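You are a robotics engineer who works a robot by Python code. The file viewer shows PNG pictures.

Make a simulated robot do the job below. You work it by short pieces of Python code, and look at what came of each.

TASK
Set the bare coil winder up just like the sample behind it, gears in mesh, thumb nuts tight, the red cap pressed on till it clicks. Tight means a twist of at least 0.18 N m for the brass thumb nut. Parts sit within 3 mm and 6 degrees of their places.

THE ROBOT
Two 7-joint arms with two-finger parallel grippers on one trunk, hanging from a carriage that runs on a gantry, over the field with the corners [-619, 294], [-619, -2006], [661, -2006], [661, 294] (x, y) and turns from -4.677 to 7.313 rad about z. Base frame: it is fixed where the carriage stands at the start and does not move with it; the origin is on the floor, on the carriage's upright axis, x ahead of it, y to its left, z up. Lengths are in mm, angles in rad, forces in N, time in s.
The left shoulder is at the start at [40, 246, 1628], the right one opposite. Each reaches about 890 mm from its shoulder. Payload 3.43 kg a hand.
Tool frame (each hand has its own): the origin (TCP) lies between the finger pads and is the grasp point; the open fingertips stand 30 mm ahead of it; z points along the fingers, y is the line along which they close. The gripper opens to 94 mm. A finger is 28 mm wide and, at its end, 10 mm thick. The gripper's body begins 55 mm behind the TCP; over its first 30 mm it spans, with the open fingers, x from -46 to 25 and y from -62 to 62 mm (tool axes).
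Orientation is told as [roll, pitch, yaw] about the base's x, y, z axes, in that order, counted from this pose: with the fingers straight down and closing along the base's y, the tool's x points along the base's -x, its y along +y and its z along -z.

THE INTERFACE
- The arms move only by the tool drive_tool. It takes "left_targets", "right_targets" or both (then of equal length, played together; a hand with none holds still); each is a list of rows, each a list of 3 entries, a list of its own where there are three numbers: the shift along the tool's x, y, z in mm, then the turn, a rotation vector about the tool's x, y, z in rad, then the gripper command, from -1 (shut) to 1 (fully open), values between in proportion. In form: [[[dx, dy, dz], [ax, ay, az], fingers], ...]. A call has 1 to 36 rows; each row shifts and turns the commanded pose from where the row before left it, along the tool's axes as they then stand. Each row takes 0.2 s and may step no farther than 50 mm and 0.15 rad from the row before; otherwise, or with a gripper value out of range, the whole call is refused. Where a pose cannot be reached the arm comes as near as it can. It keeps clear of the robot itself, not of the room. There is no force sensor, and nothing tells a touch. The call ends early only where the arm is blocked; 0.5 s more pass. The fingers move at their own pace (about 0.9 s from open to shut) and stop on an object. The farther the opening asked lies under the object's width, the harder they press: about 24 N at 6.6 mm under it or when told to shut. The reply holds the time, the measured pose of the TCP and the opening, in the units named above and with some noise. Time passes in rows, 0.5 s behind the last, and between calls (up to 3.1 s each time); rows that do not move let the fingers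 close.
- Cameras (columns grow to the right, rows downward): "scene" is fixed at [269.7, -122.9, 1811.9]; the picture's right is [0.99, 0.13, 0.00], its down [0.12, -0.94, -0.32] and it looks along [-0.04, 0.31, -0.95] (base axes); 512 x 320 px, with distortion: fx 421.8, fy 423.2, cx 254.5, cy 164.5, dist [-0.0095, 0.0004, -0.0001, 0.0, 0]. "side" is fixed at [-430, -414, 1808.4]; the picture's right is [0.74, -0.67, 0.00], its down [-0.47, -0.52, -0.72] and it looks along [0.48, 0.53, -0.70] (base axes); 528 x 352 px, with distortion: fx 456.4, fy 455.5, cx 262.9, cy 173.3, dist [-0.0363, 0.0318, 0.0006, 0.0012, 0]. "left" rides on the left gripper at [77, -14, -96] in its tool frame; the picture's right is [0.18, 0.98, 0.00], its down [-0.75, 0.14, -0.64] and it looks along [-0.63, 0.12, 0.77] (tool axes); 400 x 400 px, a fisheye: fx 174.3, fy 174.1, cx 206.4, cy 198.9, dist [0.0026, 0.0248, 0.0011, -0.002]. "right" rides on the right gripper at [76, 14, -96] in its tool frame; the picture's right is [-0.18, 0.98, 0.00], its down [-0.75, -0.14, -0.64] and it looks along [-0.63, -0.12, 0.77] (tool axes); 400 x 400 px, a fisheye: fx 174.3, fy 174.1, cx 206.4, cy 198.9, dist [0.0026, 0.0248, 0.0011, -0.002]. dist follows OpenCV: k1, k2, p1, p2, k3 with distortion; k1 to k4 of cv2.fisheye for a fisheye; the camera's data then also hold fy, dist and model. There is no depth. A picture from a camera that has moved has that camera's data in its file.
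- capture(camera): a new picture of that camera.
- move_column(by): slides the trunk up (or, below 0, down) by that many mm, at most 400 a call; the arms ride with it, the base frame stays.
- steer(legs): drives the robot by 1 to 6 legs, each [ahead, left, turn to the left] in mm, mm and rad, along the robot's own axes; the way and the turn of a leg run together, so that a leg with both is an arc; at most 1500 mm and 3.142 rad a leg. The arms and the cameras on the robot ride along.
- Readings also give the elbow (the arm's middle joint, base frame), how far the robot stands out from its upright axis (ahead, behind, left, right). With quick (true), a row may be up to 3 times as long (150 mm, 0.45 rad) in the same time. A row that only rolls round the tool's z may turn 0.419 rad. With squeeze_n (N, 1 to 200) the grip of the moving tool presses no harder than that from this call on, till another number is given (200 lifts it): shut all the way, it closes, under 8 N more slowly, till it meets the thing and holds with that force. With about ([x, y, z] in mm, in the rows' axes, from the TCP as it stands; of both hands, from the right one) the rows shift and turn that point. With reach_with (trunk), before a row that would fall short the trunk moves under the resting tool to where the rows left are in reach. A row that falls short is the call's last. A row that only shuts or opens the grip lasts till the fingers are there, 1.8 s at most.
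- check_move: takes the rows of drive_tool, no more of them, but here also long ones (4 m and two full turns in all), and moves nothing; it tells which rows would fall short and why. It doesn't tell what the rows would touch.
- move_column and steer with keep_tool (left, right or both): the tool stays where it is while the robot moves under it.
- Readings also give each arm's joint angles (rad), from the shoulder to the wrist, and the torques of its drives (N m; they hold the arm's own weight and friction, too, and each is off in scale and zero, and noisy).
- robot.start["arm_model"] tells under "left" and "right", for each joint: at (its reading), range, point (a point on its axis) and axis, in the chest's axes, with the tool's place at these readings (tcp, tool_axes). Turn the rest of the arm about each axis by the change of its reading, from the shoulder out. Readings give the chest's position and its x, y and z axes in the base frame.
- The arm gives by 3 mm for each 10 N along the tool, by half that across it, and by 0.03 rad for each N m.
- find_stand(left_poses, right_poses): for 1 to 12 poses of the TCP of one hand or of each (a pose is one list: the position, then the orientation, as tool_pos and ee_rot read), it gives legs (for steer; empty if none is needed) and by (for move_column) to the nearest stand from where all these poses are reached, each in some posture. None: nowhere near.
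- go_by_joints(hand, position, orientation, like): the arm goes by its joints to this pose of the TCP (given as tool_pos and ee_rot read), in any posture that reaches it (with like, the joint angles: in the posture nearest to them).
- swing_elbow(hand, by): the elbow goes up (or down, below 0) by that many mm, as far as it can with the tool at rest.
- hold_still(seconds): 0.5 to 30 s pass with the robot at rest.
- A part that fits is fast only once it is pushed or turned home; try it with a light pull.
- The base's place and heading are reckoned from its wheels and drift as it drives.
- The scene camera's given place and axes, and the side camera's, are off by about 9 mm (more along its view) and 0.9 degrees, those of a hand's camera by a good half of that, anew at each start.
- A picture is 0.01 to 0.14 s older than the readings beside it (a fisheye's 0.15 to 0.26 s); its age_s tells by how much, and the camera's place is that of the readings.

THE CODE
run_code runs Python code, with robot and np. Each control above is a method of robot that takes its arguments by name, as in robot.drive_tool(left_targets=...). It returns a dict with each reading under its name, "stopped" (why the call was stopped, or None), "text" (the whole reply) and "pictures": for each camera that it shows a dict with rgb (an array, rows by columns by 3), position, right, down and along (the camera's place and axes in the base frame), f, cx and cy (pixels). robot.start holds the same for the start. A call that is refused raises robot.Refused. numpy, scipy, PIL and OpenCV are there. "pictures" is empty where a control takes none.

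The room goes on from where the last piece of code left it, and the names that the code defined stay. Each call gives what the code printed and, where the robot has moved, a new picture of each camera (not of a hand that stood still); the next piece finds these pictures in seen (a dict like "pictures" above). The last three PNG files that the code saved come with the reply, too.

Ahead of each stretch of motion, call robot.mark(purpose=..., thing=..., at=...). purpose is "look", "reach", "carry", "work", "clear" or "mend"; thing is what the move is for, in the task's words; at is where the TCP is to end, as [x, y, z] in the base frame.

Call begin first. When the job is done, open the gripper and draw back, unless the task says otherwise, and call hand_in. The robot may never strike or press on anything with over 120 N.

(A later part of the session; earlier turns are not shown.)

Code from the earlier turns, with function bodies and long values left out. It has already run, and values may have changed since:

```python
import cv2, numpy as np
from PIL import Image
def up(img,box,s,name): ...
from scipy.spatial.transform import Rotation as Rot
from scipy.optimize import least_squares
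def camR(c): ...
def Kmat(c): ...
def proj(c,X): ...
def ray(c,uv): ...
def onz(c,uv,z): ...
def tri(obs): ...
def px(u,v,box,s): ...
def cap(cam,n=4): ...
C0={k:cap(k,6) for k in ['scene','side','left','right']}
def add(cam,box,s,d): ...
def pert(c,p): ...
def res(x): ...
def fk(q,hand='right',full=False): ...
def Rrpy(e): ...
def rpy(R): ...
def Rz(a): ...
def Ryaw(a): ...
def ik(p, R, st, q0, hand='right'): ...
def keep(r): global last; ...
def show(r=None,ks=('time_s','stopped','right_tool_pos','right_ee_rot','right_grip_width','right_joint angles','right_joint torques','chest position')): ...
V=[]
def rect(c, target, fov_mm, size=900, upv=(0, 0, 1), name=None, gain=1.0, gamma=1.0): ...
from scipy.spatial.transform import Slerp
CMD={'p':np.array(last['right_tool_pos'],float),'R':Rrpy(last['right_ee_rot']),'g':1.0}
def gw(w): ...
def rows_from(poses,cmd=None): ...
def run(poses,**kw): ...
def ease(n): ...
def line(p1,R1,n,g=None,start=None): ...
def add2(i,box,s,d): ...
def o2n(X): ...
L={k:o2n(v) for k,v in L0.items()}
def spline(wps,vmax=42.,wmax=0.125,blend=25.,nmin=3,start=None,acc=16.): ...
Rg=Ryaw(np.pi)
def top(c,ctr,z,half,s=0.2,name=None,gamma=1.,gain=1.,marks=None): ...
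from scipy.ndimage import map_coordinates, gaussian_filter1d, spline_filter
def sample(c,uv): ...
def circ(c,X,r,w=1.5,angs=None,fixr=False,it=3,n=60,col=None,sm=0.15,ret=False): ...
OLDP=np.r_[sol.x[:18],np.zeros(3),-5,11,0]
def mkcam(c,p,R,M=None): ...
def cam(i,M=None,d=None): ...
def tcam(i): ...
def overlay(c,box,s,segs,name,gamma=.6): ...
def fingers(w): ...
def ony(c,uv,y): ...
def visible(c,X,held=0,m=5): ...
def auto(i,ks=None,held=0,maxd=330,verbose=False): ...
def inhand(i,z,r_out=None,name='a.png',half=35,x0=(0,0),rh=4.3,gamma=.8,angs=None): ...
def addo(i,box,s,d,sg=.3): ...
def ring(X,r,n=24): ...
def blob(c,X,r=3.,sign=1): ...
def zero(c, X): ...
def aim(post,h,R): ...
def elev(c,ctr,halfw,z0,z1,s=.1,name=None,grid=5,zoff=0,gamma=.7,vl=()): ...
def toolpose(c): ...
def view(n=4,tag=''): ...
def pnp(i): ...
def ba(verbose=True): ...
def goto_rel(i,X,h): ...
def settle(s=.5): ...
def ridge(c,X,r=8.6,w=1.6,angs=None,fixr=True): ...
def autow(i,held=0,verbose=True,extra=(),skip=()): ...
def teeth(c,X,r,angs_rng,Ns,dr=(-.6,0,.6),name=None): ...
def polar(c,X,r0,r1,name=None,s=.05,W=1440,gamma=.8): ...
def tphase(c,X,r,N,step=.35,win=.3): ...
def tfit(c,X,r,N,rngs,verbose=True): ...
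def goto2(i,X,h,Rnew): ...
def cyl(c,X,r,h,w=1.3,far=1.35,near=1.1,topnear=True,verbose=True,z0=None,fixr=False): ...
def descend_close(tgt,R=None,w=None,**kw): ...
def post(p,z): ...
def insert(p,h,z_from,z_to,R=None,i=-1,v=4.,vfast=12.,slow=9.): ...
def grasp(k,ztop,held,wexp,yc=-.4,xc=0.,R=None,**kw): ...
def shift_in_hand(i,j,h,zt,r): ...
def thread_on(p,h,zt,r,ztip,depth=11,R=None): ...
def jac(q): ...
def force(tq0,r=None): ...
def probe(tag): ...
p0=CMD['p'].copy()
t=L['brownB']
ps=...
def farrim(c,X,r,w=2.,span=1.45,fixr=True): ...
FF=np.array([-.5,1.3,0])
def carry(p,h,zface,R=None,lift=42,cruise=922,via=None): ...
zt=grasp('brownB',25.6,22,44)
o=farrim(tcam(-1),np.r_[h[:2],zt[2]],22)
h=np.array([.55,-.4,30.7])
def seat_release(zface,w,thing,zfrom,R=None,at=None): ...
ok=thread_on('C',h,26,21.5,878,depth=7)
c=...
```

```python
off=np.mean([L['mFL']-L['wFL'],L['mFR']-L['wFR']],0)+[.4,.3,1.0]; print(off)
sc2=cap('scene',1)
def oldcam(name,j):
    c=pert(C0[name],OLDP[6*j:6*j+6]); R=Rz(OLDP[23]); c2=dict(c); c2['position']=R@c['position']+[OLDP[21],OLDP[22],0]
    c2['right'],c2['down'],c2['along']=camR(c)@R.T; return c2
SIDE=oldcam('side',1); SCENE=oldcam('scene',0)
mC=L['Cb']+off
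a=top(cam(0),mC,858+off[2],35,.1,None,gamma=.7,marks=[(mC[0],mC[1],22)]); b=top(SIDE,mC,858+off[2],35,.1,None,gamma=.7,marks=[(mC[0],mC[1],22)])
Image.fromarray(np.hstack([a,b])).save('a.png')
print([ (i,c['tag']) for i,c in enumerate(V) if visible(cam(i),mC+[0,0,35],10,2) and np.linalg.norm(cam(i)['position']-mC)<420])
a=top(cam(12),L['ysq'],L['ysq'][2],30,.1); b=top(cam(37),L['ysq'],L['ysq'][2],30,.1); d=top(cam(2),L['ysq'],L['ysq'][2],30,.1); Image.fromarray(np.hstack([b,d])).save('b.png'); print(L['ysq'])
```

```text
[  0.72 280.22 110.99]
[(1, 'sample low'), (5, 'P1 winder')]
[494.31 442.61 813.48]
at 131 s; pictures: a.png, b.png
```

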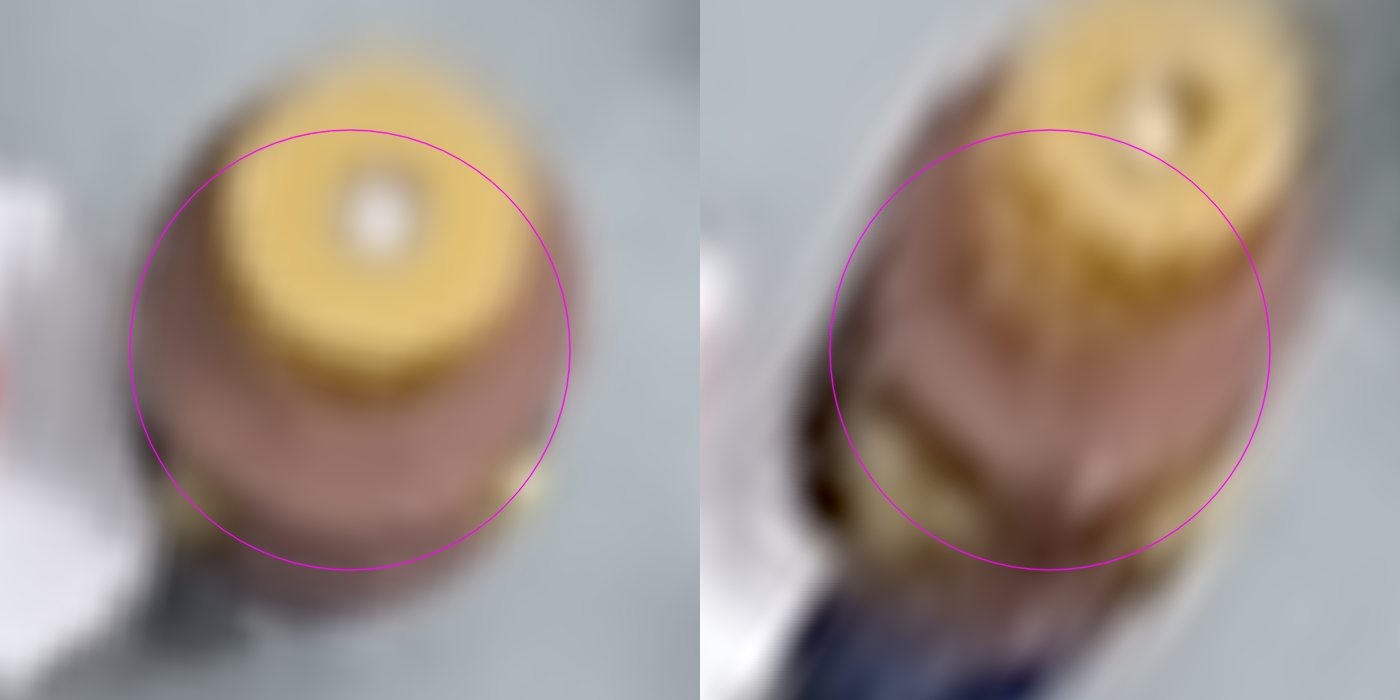

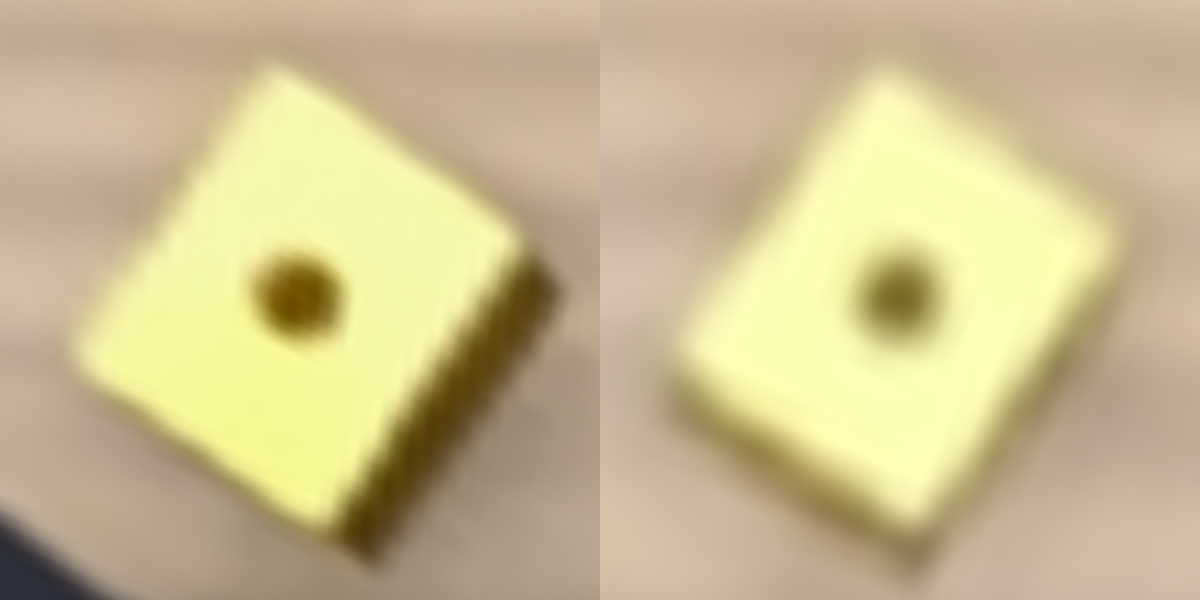

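```python
t=L['ysq']; p0=CMD['p'].copy(); Ry=Ryaw(np.pi+.984)
robot.mark(purpose='reach',thing='yellow plate',at=[t[0],t[1],836])
ps=spline([(p0+[0,0,52],Rg,gw(54)),([60,248,940],Rg,gw(44)),([340,374,925],Ryaw(np.pi+.62),gw(44)),([t[0],t[1],872],Ry,gw(44))],blend=32)
print(robot.check_move(right_targets=rows_from(ps))['text'])
r=run(ps); settle(); show(ks=('right_elbow','right_joint angles')); c=view(6,'hover ysq'); print(auto(-1,verbose=True)); ba(); c=cam(-1); print(L['ysq'])
def rectfit(c,X,th,a,b,w=1.6,sides=(0,1,2,3)):
    p=np.array([X[0],X[1],th,a,b],float); z=X[2]
    for it in range(3):
        E=[]
        for k in sides:
            ang=p[2]+k*np.pi/2; n=np.array([np.cos(ang),np.sin(ang),0]); tv=np.array([-n[1],n[0],0]); d=p[3+k%2]/2; l=p[4-k%2]/2-3
            ss=np.linspace(-l,l,24); rr=d+np.arange(-w-.5,w+.501,.05); pts=np.r_[p[:2],z]+ss[:,None,None]*tv+rr[None,:,None]*n
            I=sample(c,proj(c,pts.reshape(-1,3))).reshape(24,-1,3); g=np.linalg.norm(gaussian_filter1d(I,3,axis=1,order=1,mode='nearest'),axis=2)[:,10:-10]; j=g.argmax(1); ok=(j>0)&(j<g.shape[1]-1)
            E.append((k,pts[np.arange(24),j+10][ok][:,:2]))
        f=lambda q:np.concatenate([(e-q[:2])@[np.cos(q[2]+k*np.pi/2),np.sin(q[2]+k*np.pi/2)]-q[3+k%2]/2 for k,e in E]+[[(q[3]-a)*.1,(q[4]-b)*.1]])
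        p=least_squares(f,p,loss='cauchy',f_scale=.25).x
    return p
p=rectfit(c,L['ysq'],.984,36,31.5); print(p,p[2]-.984)
top(c,L['ysq'],L['ysq'][2],34,.085,'a.png',gamma=.9,marks=[(*L['ysq'][:2],4.3)]);
```

```text
every row is in reach
t 135.1 stop None pos [493.4, 442.2, 872.5] err [-0.91 -0.41  0.5 ] rot err(mrad) [-8.33  1.92  2.6 ] w 43.6 q7 -0.672 tq [18.93, 6.23, 3.67, -3.66, -0.15, 0.12, 0.09]
right_elbow : [447.3, 225.2, 1328.8]
right_joint angles : [1.3, 0.834, -2.217, 0.951, -0.749, 0.29, -0.67]
crank [-0.  0.  0.] 3.6 0.05 1.0 True
ysq [ 0.03 -0.02  0.  ] 4.41 0.1 1.0 True
['crank', 'ysq']
rms 0.46 mount [6.23 0.98 3.  ] [ 2.54  3.79 -4.22] sd [0.6  0.61 1.03] [1.04 1.02 0.97]
56 hover brownB 2 [ 0.37 -0.11 -0.21] [-0.01  0.02 -0.08] px 0.01 []
57 grasp brownB [-0.21  0.28 -0.41] [0.02 0.17 0.37] px 0.02 []
58 low C [-0.69 -0.28  0.64] [ 0.34 -0.64  0.82] px 0.11 []
60 released first brown disc [-0.37  0.3   0.38] [ 0.12 -0.12  0.31] px 0.08 []
61 hover ysq [-0.3   0.16  0.07] [ 0.02  0.08 -0.04] px 0.01 []
[494.51 442.72 813.49]
[494.5  442.83   0.96  35.7   29.62] -0.020017236802803984
at 136 s; pictures: scene, right, side, a.png
```

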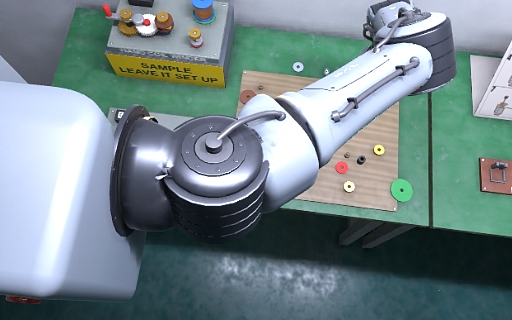

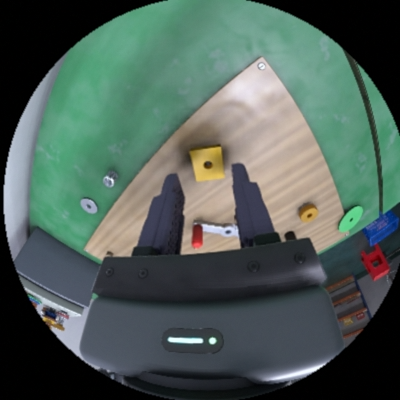

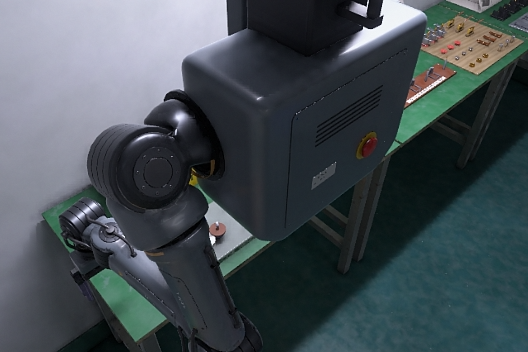

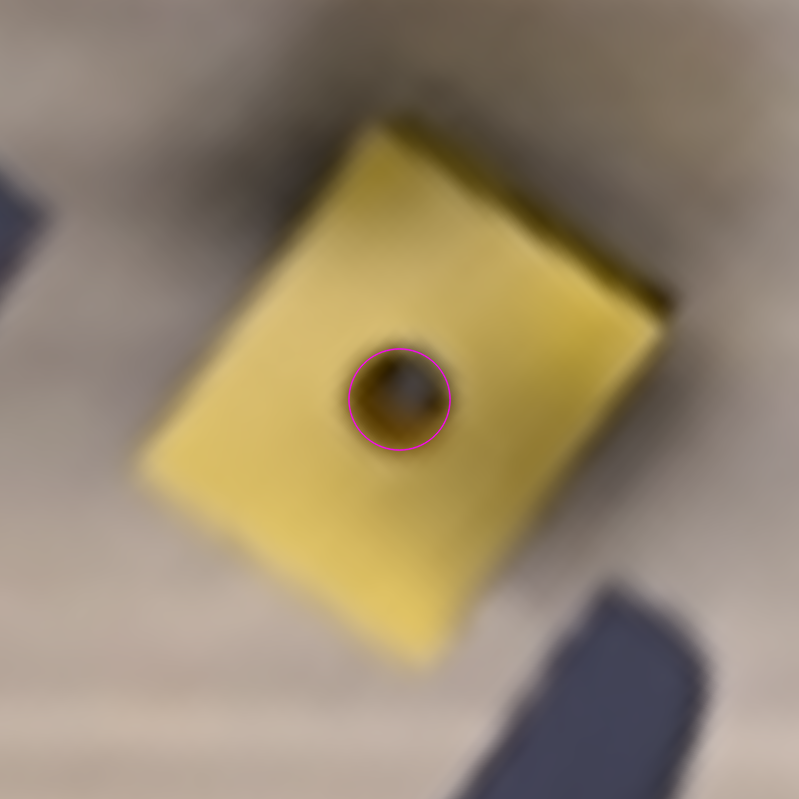

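```python
Ry=Ryaw(np.pi+.962); L['ysq'][2]=813.8
zt=grasp('ysq',22.4,24,30,R=Ry)
h=np.array([zt[0],-.45,zt[2]+8.4])
robot.mark(purpose='carry',thing='yellow plate to the spindle post',at=[-20,213,884])
carry('C',h,882.5,R=Rg,lift=50); autow(-1,held=24); c=cam(-1)
o,_=inhand(-1,zt[2],None,x0=h[:2],half=28); print(rectfit(tcam(-1),o[0],0,36,30,sides=(0,2)),rectfit(tcam(-1),o[0],0,36,30)); print('to go',post('C',882.5)-(c['tp']+c['tR']@h))
```

```text
grasp at [495.42 442.13 835.26]
t 138.0 stop None pos [495.7, 441.1, 836.0] err [ 0.28 -1.03  0.74] rot err(mrad) [-5.18  4.81  5.59] w 29.4 q7 -0.658 tq [18.82, 7.93, 2.73, -4.1, -0.01, 0.21, 0.03]
in hand [ 0.13 -1.36 22.28] [495.62 441.95 836.08]
t 142.0 stop None pos [-19.7, 213.1, 913.6] err [ 0.14 -1.09  0.42] rot err(mrad) [-3.    0.99  3.59] w 29.4 q7 1.676 tq [15.11, -0.33, 6.16, 1.75, 0.07, 0.15, 0.0]
[('Dt', [-0.1, -0.1]), ('Et', [0.1, 0.1]), ('Db', [-0.2, 0.1]), ('Eb', [-0.1, -0.0]), ('wFR', [-0.0, 0.0]), ('wBR', [0.2, 0.0])]
hole (array([ 1.06, -0.44, 22.28]), np.float64(4.174645976795743), 0.0930565161181316, np.float64(1.0))
[ 0.89  5.1   0.04 35.61 30.  ] [ 1.1  -0.53  0.02 35.55 29.33]
to go [ 0.15  0.02 -0.19]
at 143 s; pictures: scene, right, side, a.png
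```

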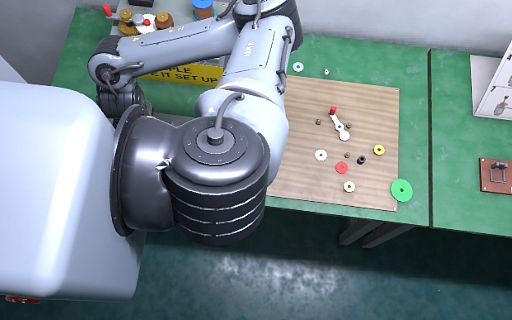

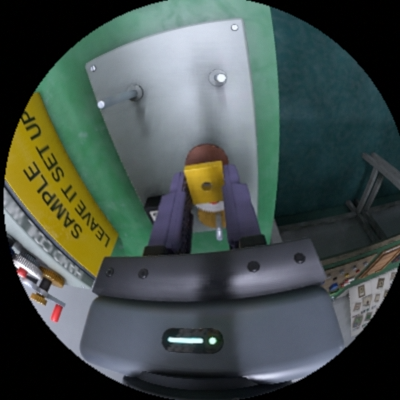

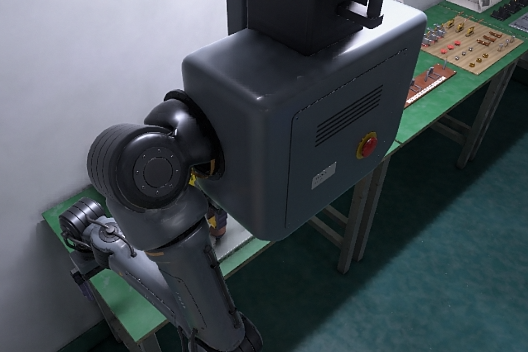

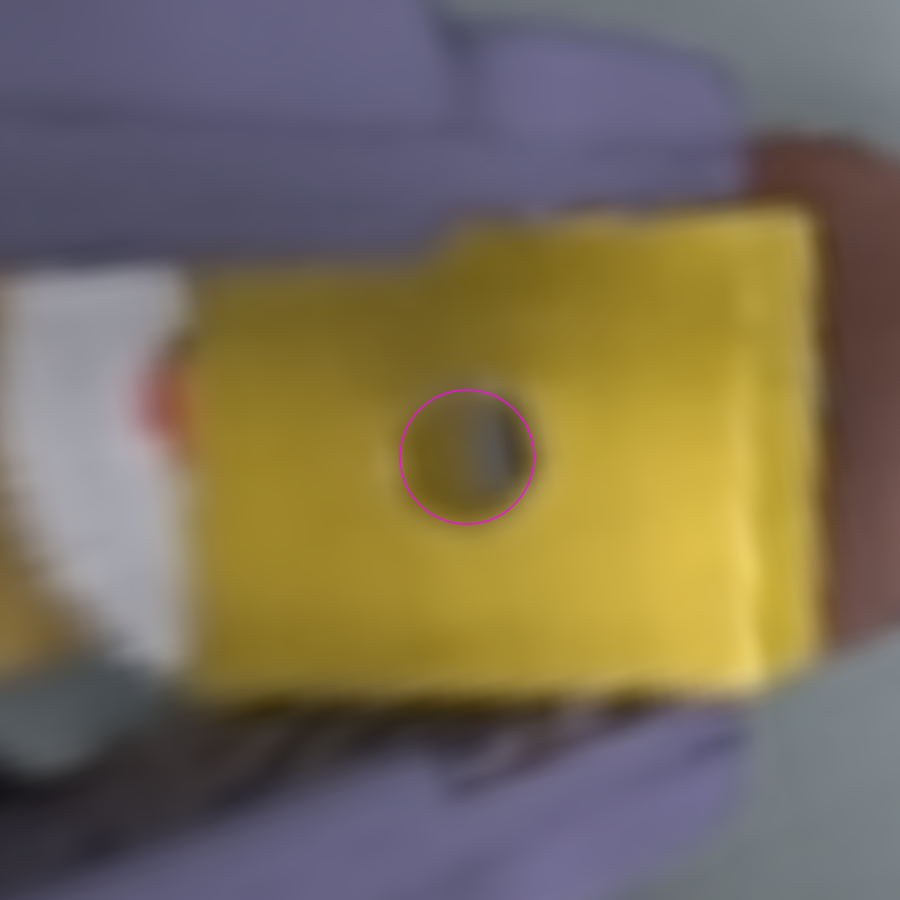

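```python
h=np.array([.9,-.45,30.7]); Rm=Ryaw(np.pi+.012)
ok=thread_on('C',h,22.3,17,878,depth=9,R=Rm)
if ok:
    seat_release(853.2,42,'yellow plate',869); autow(-1,held=24,skip=('Ct',)); c=cam(-1)
    for z in (861,862,863): print(z,rectfit(c,post('C',z),0,36,30))
    top(c,post('C',862),862,32,.08,'a.png',gamma=.7,marks=[(*L['Cb'][:2],4.3),(*L['Cb'][:2],22)]);
print(L['brownA'])
```

```text
t 143.8 stop None pos [-18.9, 212.6, 899.9] err [ 1.56 -1.59  0.39] rot err(mrad) [-4.   -0.05  0.59] w 29.4 q7 1.63 tq [14.97, -1.29, 6.22, 1.69, 0.05, 0.2, 0.0]
z lag 0.79 shift (np.float64(0.986575178844558), np.float64(0.25))
t 144.9 stop None pos [-19.5, 212.9, 884.0] err [ 0.96 -1.29  0.29] rot err(mrad) [-4.   -0.05  0.59] w 29.4 q7 1.587 tq [14.99, -1.65, 6.26, 1.73, 0.07, 0.09, 0.07]
   seat force [-0.14 -0.26  0.23]
t 145.6 stop None pos [-19.5, 213.0, 883.9] err [ 0.96 -1.19  0.19] rot err(mrad) [-4.   -0.05  0.59] w 42.7 q7 1.587 tq [15.17, -0.9, 6.22, 1.77, -0.07, 0.26, 0.04]
[('Et', [-0.0, 0.1]), ('Db', [-0.1, 0.1]), ('Eb', [-0.1, 0.0]), ('wFR', [0.0, -0.1]), ('wBR', [0.3, -0.1])]
861 [-19.21 213.71   0.    35.92  30.23]
862 [-18.52 213.59   0.    35.62  29.97]
863 [-17.82 213.47   0.    35.31  29.72]
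[195.73 403.57 810.39]
at 146 s; pictures: scene, right, side, c.png, a.png
```

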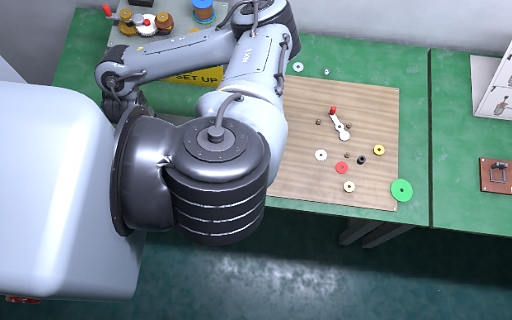

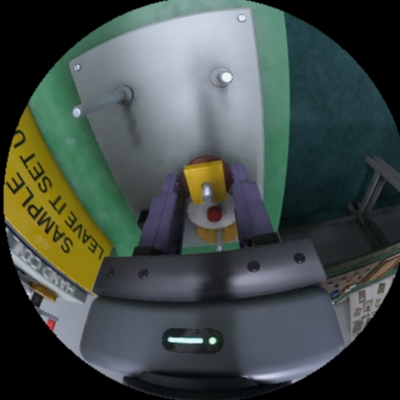

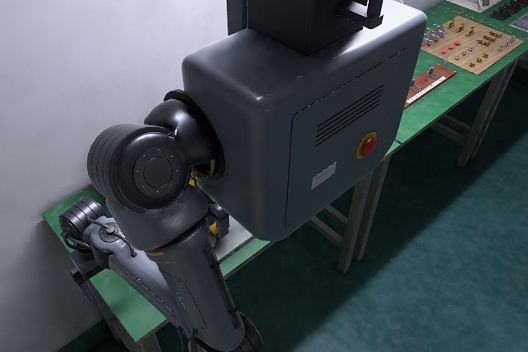

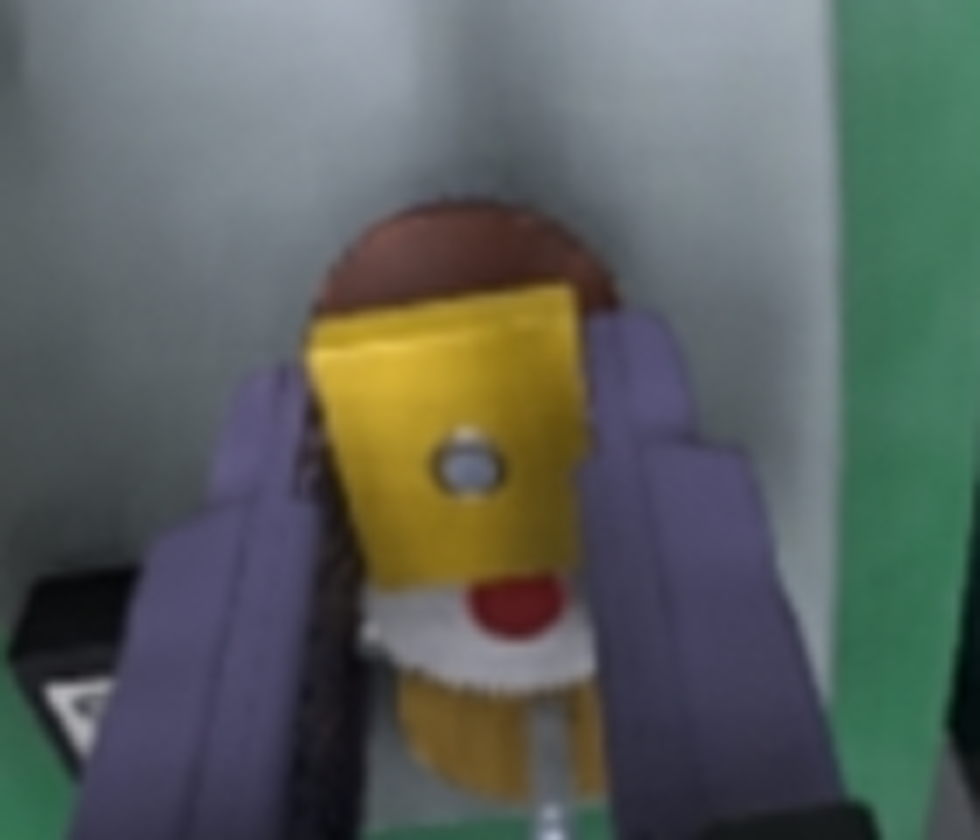

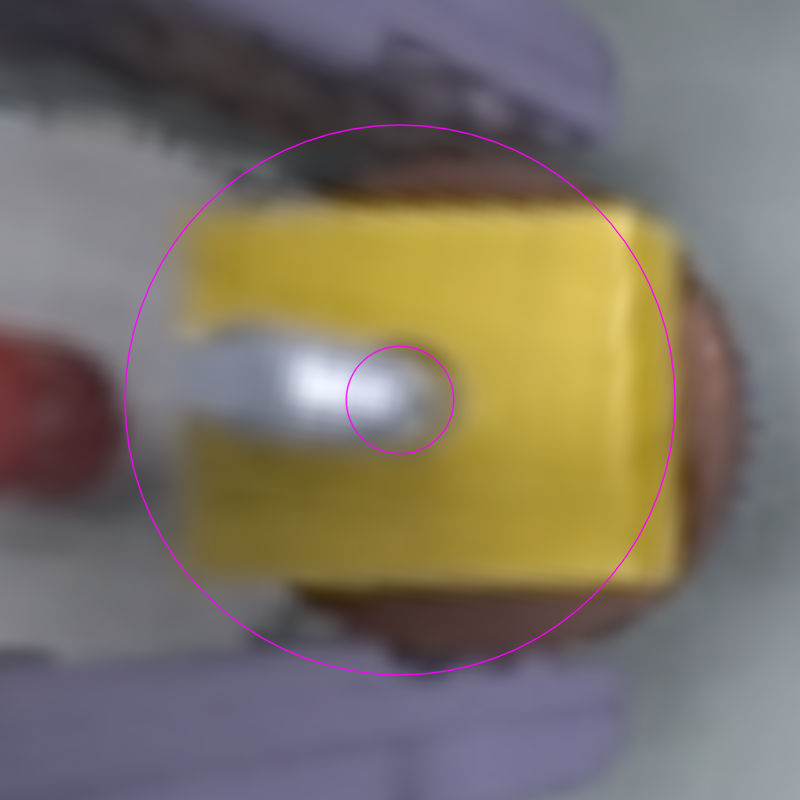

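```python
t=L['brownA']; p0=CMD['p'].copy()
robot.mark(purpose='reach',thing='second brown disc',at=[t[0],t[1],836])
ps=spline([(p0+[0,0,46],Rm,gw(42)),([70,262,940],Rg,gw(54)),([175,335,922],Rg,gw(54)),([t[0]+1,t[1],870],Rg,gw(54))],blend=32)
r=run(ps); settle(); c=view(6,'hover brownA'); print(auto(-1)); c=cam(-1)
o=farrim(c,t,22); print(o,c['tp']); p=cyl(c,t,22,4.8,z0=805.5,topnear=False,fixr=True)
top(c,t,810.3,48,.11,'a.png',gamma=.8,marks=[(*o[0][:2],22)]);
```

```text
t 148.5 stop None pos [197.5, 403.0, 871.0] err [ 0.77 -0.57  1.  ] rot err(mrad) [-1.    1.    2.59] w 53.5 q7 0.874 tq [19.25, 3.32, 6.33, -0.36, -0.16, 0.16, 0.09]
['brownA', 'nut1', 'w2']
(array([196.  , 403.93, 810.39]), 22, 0.10546809825941139, np.float64(0.95)) [196.95 403.16 871.24]
cyl [195.76 404.02  22.     4.55] 0.1 [38, 30]
at 149 s; pictures: scene, right, side, a.png
```

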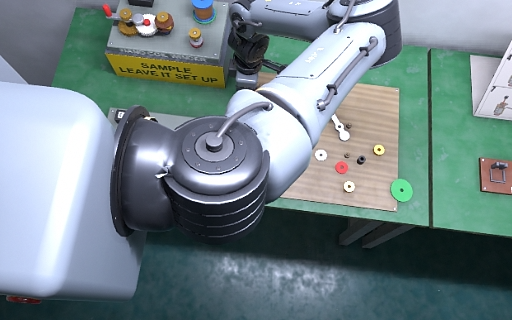

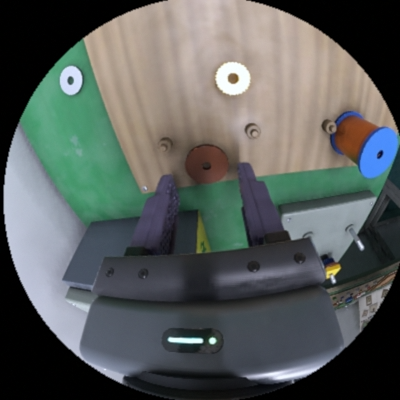

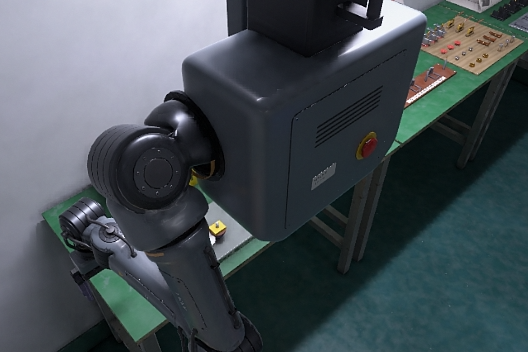

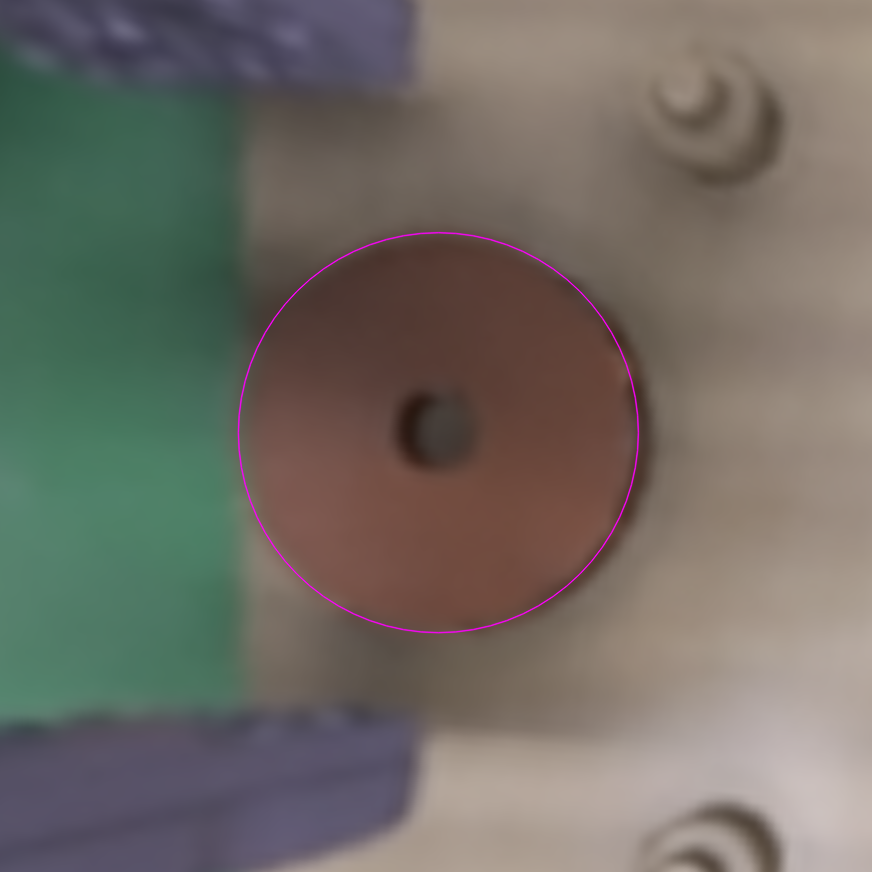

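```python
print('elbow',last['right_elbow'],'table back edge',onz(SCENE,(330,38),800),onz(SCENE,(420,48),800))
L['brownA']=np.array([195.85,404.0,810.2])
zt=grasp('brownA',25.8,22,44)
h=np.array([zt[0],-.45,zt[2]+4.7]); p0=CMD['p'].copy(); t=post('C',882.5)-Rg@h+FF
robot.mark(purpose='carry',thing='second brown disc to the spindle post',at=[-20,213,892])
ps=spline([(p0+[0,0,50],Rg,-1),([168,335,925],Rg,-1),([55,255,942],Rg,-1),(t+[10,6,14],Rg,-1),(t,Rg,-1)],blend=26)
run(ps); settle(); view(8,'low C'); autow(-1,held=22); c=cam(-1)
o=farrim(tcam(-1),np.r_[h[:2],zt[2]],22); print(o,farrim(tcam(-2),np.r_[h[:2],zt[2]],22)); print('to go',post('C',882.5)-(c['tp']+c['tR']@h))
top(tcam(-1),(0,0),zt[2],28,.0625,'a.png',gamma=.7,marks=[(*o[0][:2],22),(*o[0][:2],4.4)]);
```

```text
elbow [380.6, 272.2, 1307.8] table back edge [403.78 624.62 800.  ] [660.08 625.64 800.  ]
grasp at [195.64 404.   834.75]
t 151.4 stop None pos [194.9, 403.3, 836.3] err [-0.74 -0.7   1.55] rot err(mrad) [-1.   -0.    2.59] w 42.7 q7 0.831 tq [17.95, 3.08, 5.18, -1.06, 0.2, 0.16, 0.05]
in hand [ 0.37 -0.03 25.44] [195.47 403.97 835.64]
t 154.2 stop None pos [-18.6, 212.6, 912.2] err [ 1.48 -1.59 -0.44] rot err(mrad) [-1.   -1.    2.59] w 42.7 q7 1.684 tq [15.15, -0.91, 6.55, 1.68, 0.02, 0.12, 0.1]
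[('Dt', [-0.1, -0.2]), ('Et', [0.1, 0.1]), ('Db', [-0.0, 0.1]), ('Eb', [-0.1, 0.1]), ('wFR', [-0.0, -0.0]), ('wBR', [0.2, -0.0])]
(array([ 1.57, -0.42, 25.44]), 22, 0.10464627216167699, np.float64(0.9833333333333333)) (array([ 1.1 , -0.46, 25.44]), 22, 0.27396517104639884, np.float64(0.9166666666666666))
to go [-0.11 -0.05 -0.66]
at 155 s; pictures: scene, right, side, a.png
```

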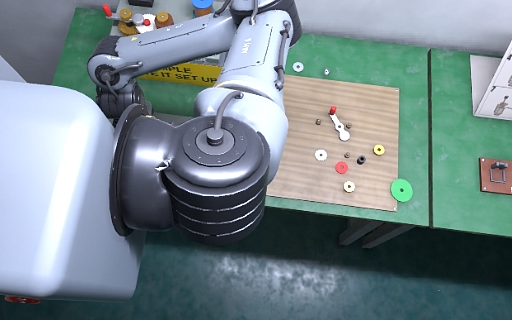

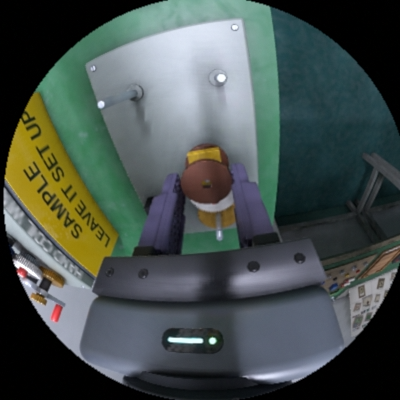

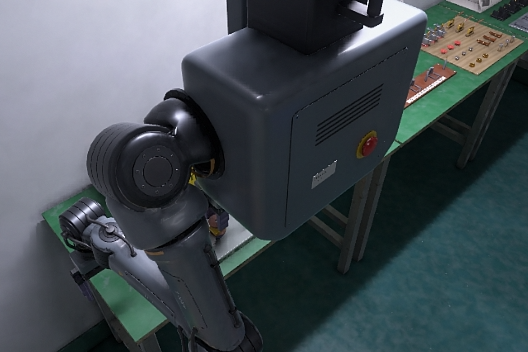

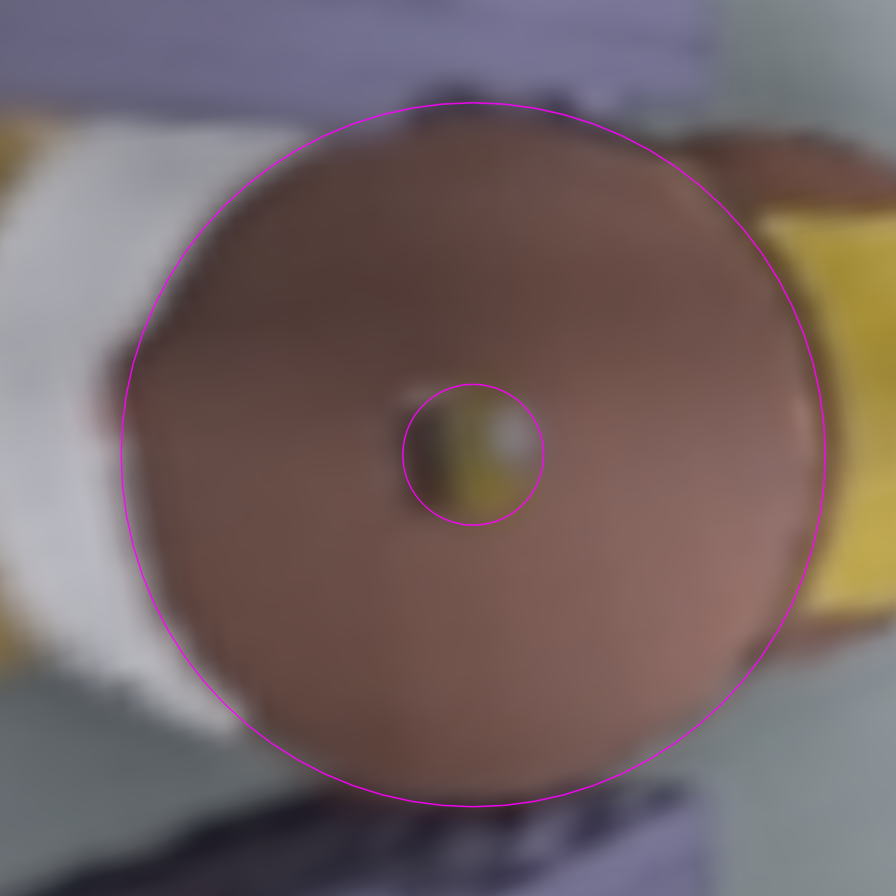

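```python
h=np.array([1.1,-.45,30.2])
ok=thread_on('C',h,25.4,21.5,878,depth=7)
if ok:
    seat_release(861.0,54,'second brown disc',871); autow(-1,held=22,skip=('Ct',)); c=cam(-1)
    for z in (865,866,867): print(z,circ(c,post('C',z),22,angs=np.r_[np.linspace(1.7,2.6,30),np.linspace(3.6,4.5,30)],fixr=True))
    top(c,post('C',866),866,32,.08,'a.png',gamma=.7,marks=[(*L['Cb'][:2],4.3),(*L['Cb'][:2],22)]);
print(L['nut1'],L['nut2'],L['nut3'])
```

```text
t 155.7 stop None pos [-19.7, 212.5, 901.5] err [ 1.22 -1.63  0.96] rot err(mrad) [-1.    1.    2.59] w 42.7 q7 1.655 tq [15.32, -1.09, 6.13, 1.65, 0.1, 0.15, -0.01]
z lag 0.96 shift (np.float64(0.8951459568885108), np.float64(-0.25))
t 156.5 stop None pos [-20.0, 213.2, 891.2] err [ 0.92 -0.93  0.66] rot err(mrad) [-3.    1.    2.59] w 42.7 q7 1.628 tq [14.29, -0.83, 5.64, 0.97, 0.18, 0.16, -0.02]
   seat force [-0.65  0.35 -3.65]
t 157.3 stop None pos [-19.2, 213.0, 891.3] err [ 1.72 -1.13  0.76] rot err(mrad) [-4.   -0.01  6.59] w 53.5 q7 1.625 tq [14.88, -1.1, 6.15, 1.74, 0.0, 0.14, 0.03]
[('Et', [0.0, -0.0]), ('Db', [-0.1, 0.1]), ('Eb', [-0.0, -0.1]), ('wFR', [0.0, 0.1]), ('wBR', [0.1, -0.0])]
865 (array([-20.1 , 213.54, 865.  ]), 22, 0.10062584865610082, np.float64(0.9833333333333333))
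866 (array([-19.14, 213.39, 866.  ]), 22, 0.09974895757482116, np.float64(1.0))
867 (array([-18.19, 213.25, 867.  ]), 22, 0.09834014434607075, np.float64(1.0))
[275.55 369.21 818.52] [547.1  295.68 818.32] [476.03 188.57 818.43]
at 157 s; pictures: scene, right, side, c.png, a.png
```

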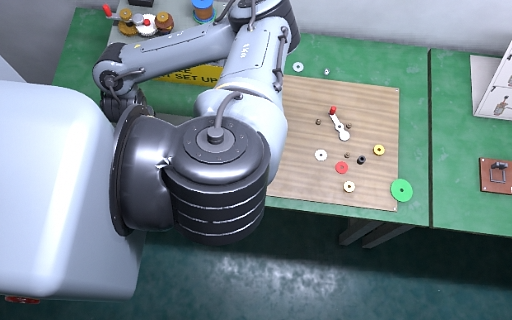

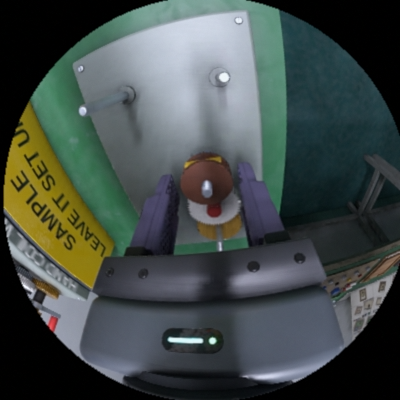

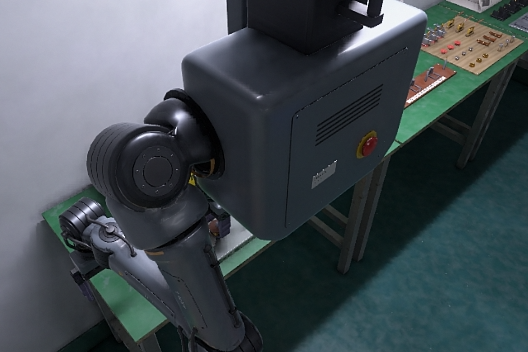

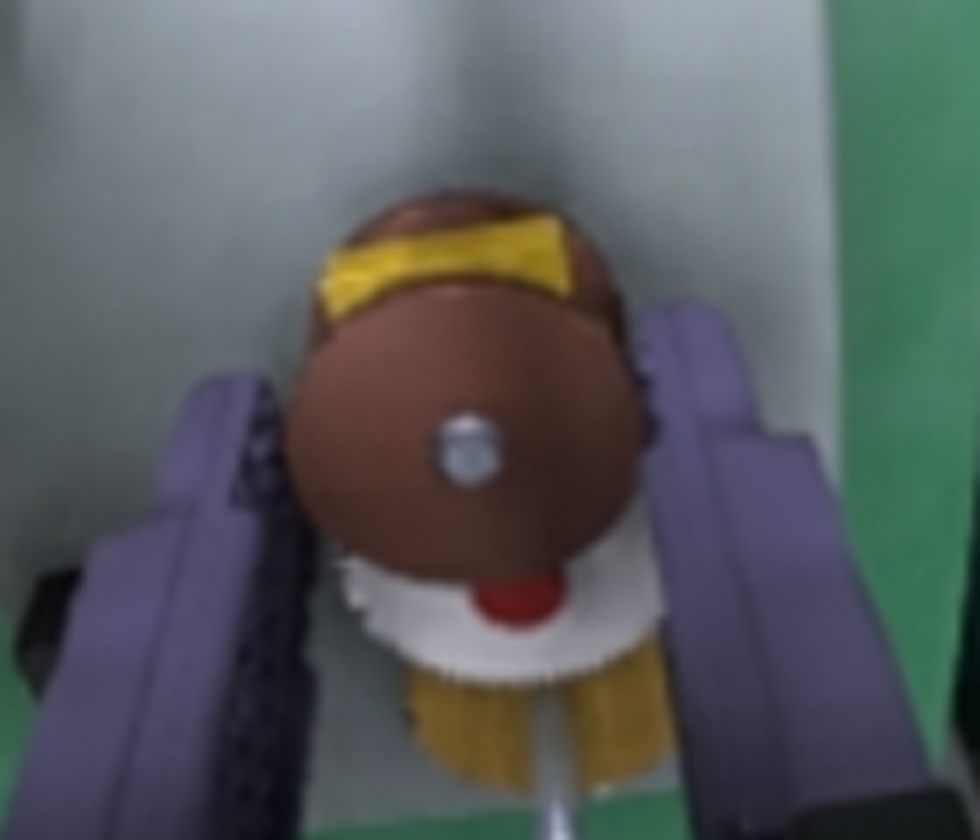

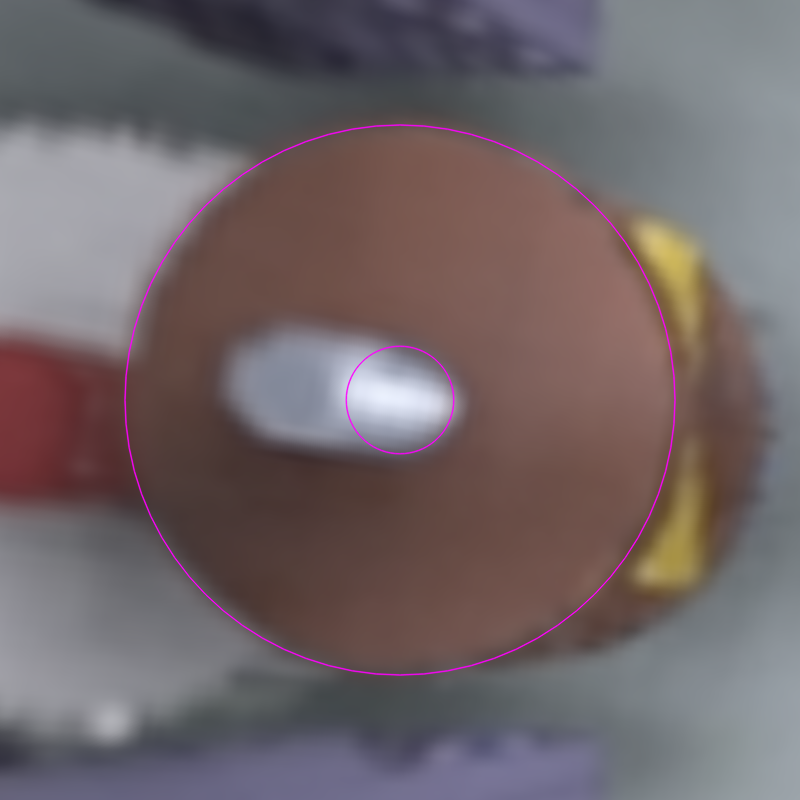

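```python
t=L['nut1']; p0=CMD['p'].copy(); Rn=Ryaw(np.pi+2.2)
robot.mark(purpose='reach',thing='brass thumb nut for the spindle',at=[t[0],t[1],838])
ps=spline([(p0+[0,0,36],Rg,gw(54)),([70,258,942],Ryaw(np.pi+.7),gw(40)),([200,328,925],Ryaw(np.pi+1.7),gw(40)),([t[0],t[1],872],Rn,gw(40))],blend=32,wmax=.145)
print(len(ps),robot.check_move(right_targets=rows_from(ps))['text'])
r=run(ps); settle(); show(ks=('right_elbow','right_joint angles')); c=view(6,'hover nut1'); print(auto(-1,verbose=True))
c=cam(-1); print(c['tp'],CMD['p'])
top(c,L['nut1'],L['nut1'][2],25,.06,'a.png',gamma=.9,marks=[(*L['nut1'][:2],4.3),(*L['nut1'][:2],13.7)]); up(V[-1]['rgb'],(0,0,400,260),3,'b.png')
```

```text
19 every row is in reach
t 161.6 stop None pos [274.3, 368.0, 871.6] err [-1.25 -1.21 -0.4 ] rot err(mrad) [-3.75  3.46 -2.41] w 40.6 q7 -1.398 tq [16.99, 4.92, 5.36, -0.46, 0.03, 0.16, 0.09]
right_elbow : [436.0, 242.3, 1337.0]
right_joint angles : [1.335, 0.791, -2.169, 1.602, -0.808, -0.185, -1.396]
nut1 [ 0.05 -0.04  0.  ] 4.3 0.05 1.0 True
w2 [-0.08 -0.    0.  ] 4.31 0.05 1.0 True
['nut1', 'w2']
[275.75 369.07 872.29] [275.55 369.21 872.  ]
at 162 s; pictures: scene, right, side, a.png, b.png
```

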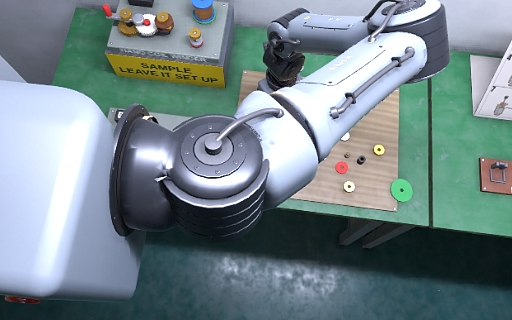

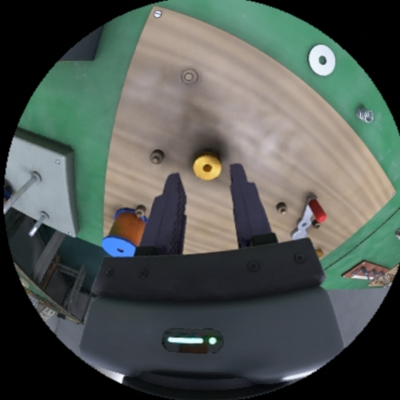

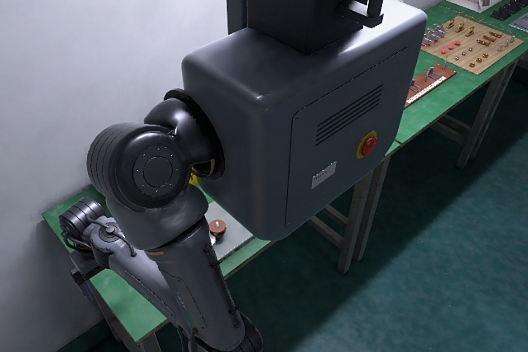

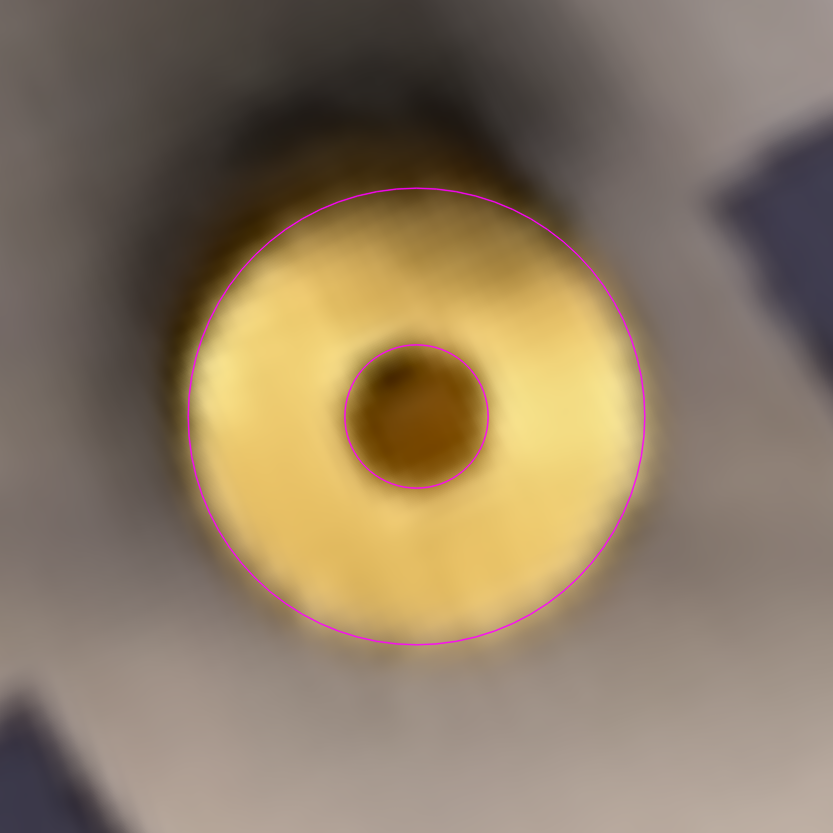

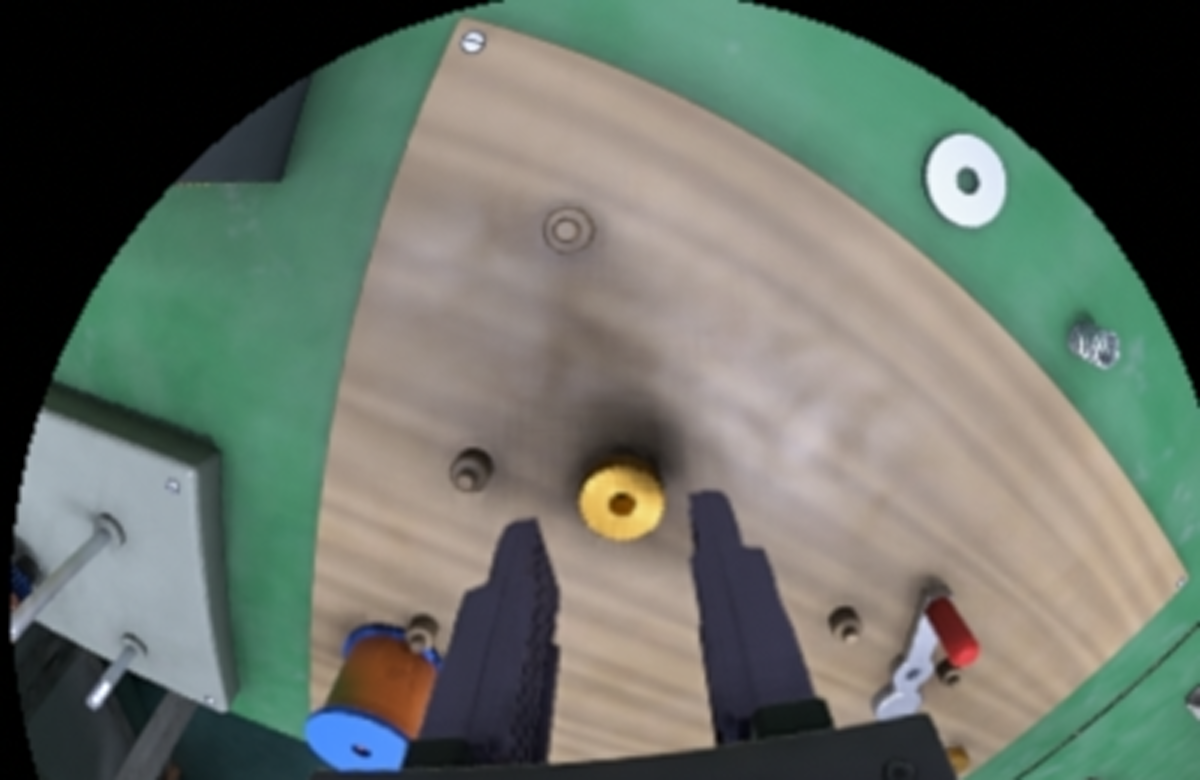

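```python
addo(-1,(0,0),3,dict(sBL=(472,42),wBR=(173,485),wFR=(209,700),sBR=(1180,582),spool=(362,750),crank=(912,673)),.4); pnp(-1); ba()
zt=grasp('nut1',19.5,14,28)
h=np.array([zt[0],-.4,zt[2]+13]); p0=CMD['p'].copy(); YN=np.pi+4.45; Rn2=Ryaw(YN); t=post('C',882.5)-Rn2@h+FF*[1,.6,1]
robot.mark(purpose='carry',thing='brass thumb nut to the spindle',at=[-20,213,905])
ps=spline([(p0+[0,0,44],Rn,-1),([185,318,925],Ryaw(np.pi+2.9),-1),([45,245,942],Ryaw(np.pi+3.95),-1),(t+[6,3,12],Rn2,-1),(t,Rn2,-1)],blend=26,wmax=.145)
print(len(ps),robot.check_move(right_targets=rows_from(ps))['text'])
run(ps); settle(); show(ks=('right_elbow','right_joint angles')); view(8,'low C nut'); up(V[-1]['rgb'],(0,0,400,260),3,'b.png')
o,o2=inhand(-1,zt[2],13.7,x0=h[:2],half=22)
```

```text
rms 0.45 mount [5.95 1.13 2.76] [ 2.18  4.26 -4.22] sd [0.43 0.44 0.97] [0.93 0.94 0.9 ]
66 hover brownA [-0.26  0.12 -0.02] [ 0.09 -0.09 -0.54] px 0.05 []
67 grasp brownA [ 0.12 -0.01 -0.  ] [-0.   -0.01  0.01] px 0.0 []
68 low C [ 0.34 -0.27  0.3 ] [-0.04 -0.58  0.41] px 0.08 []
70 released second brown disc [ 0.12 -0.31  0.15] [-0.12 -0.21 -0.34] px 0.06 []
71 hover nut1 [ 0.32  0.09 -0.11] [ 0.35 -0.62  0.09] px 0.16 []
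grasp at [276.04 369.58 838.13]
t 164.3 stop None pos [277.3, 368.4, 837.5] err [ 1.26 -1.18 -0.63] rot err(mrad) [-6.17  1.71 -5.42] w 27.0 q7 -1.442 tq [17.33, 4.77, 5.23, -0.47, 0.01, 0.29, 0.01]
in hand [ 0.16 -0.9  19.54] [276.27 369.43 838.14]
20 every row is in reach
t 168.7 stop None pos [-21.1, 214.4, 913.7] err [-0.84  0.2  -1.34] rot err(mrad) [ 2.64 -1.75 -1.41] w 27.0 q7 -2.604 tq [15.93, 0.75, 5.85, 0.88, 0.11, 0.15, 0.01]
right_elbow : [188.4, 324.0, 1341.5]
right_joint angles : [1.417, 0.002, -2.243, 1.887, -0.967, -0.346, -2.604]
hole (array([ 0.33, -0.21, 19.54]), np.float64(4.109666983352815), 0.04950475704014279, np.float64(1.0))
rim (array([ 1.43, -0.25, 19.54]), np.float64(14.022545198294766), 0.09336799552499887, np.float64(0.8125))
at 169 s; pictures: scene, right, side, b.png, a.png
```

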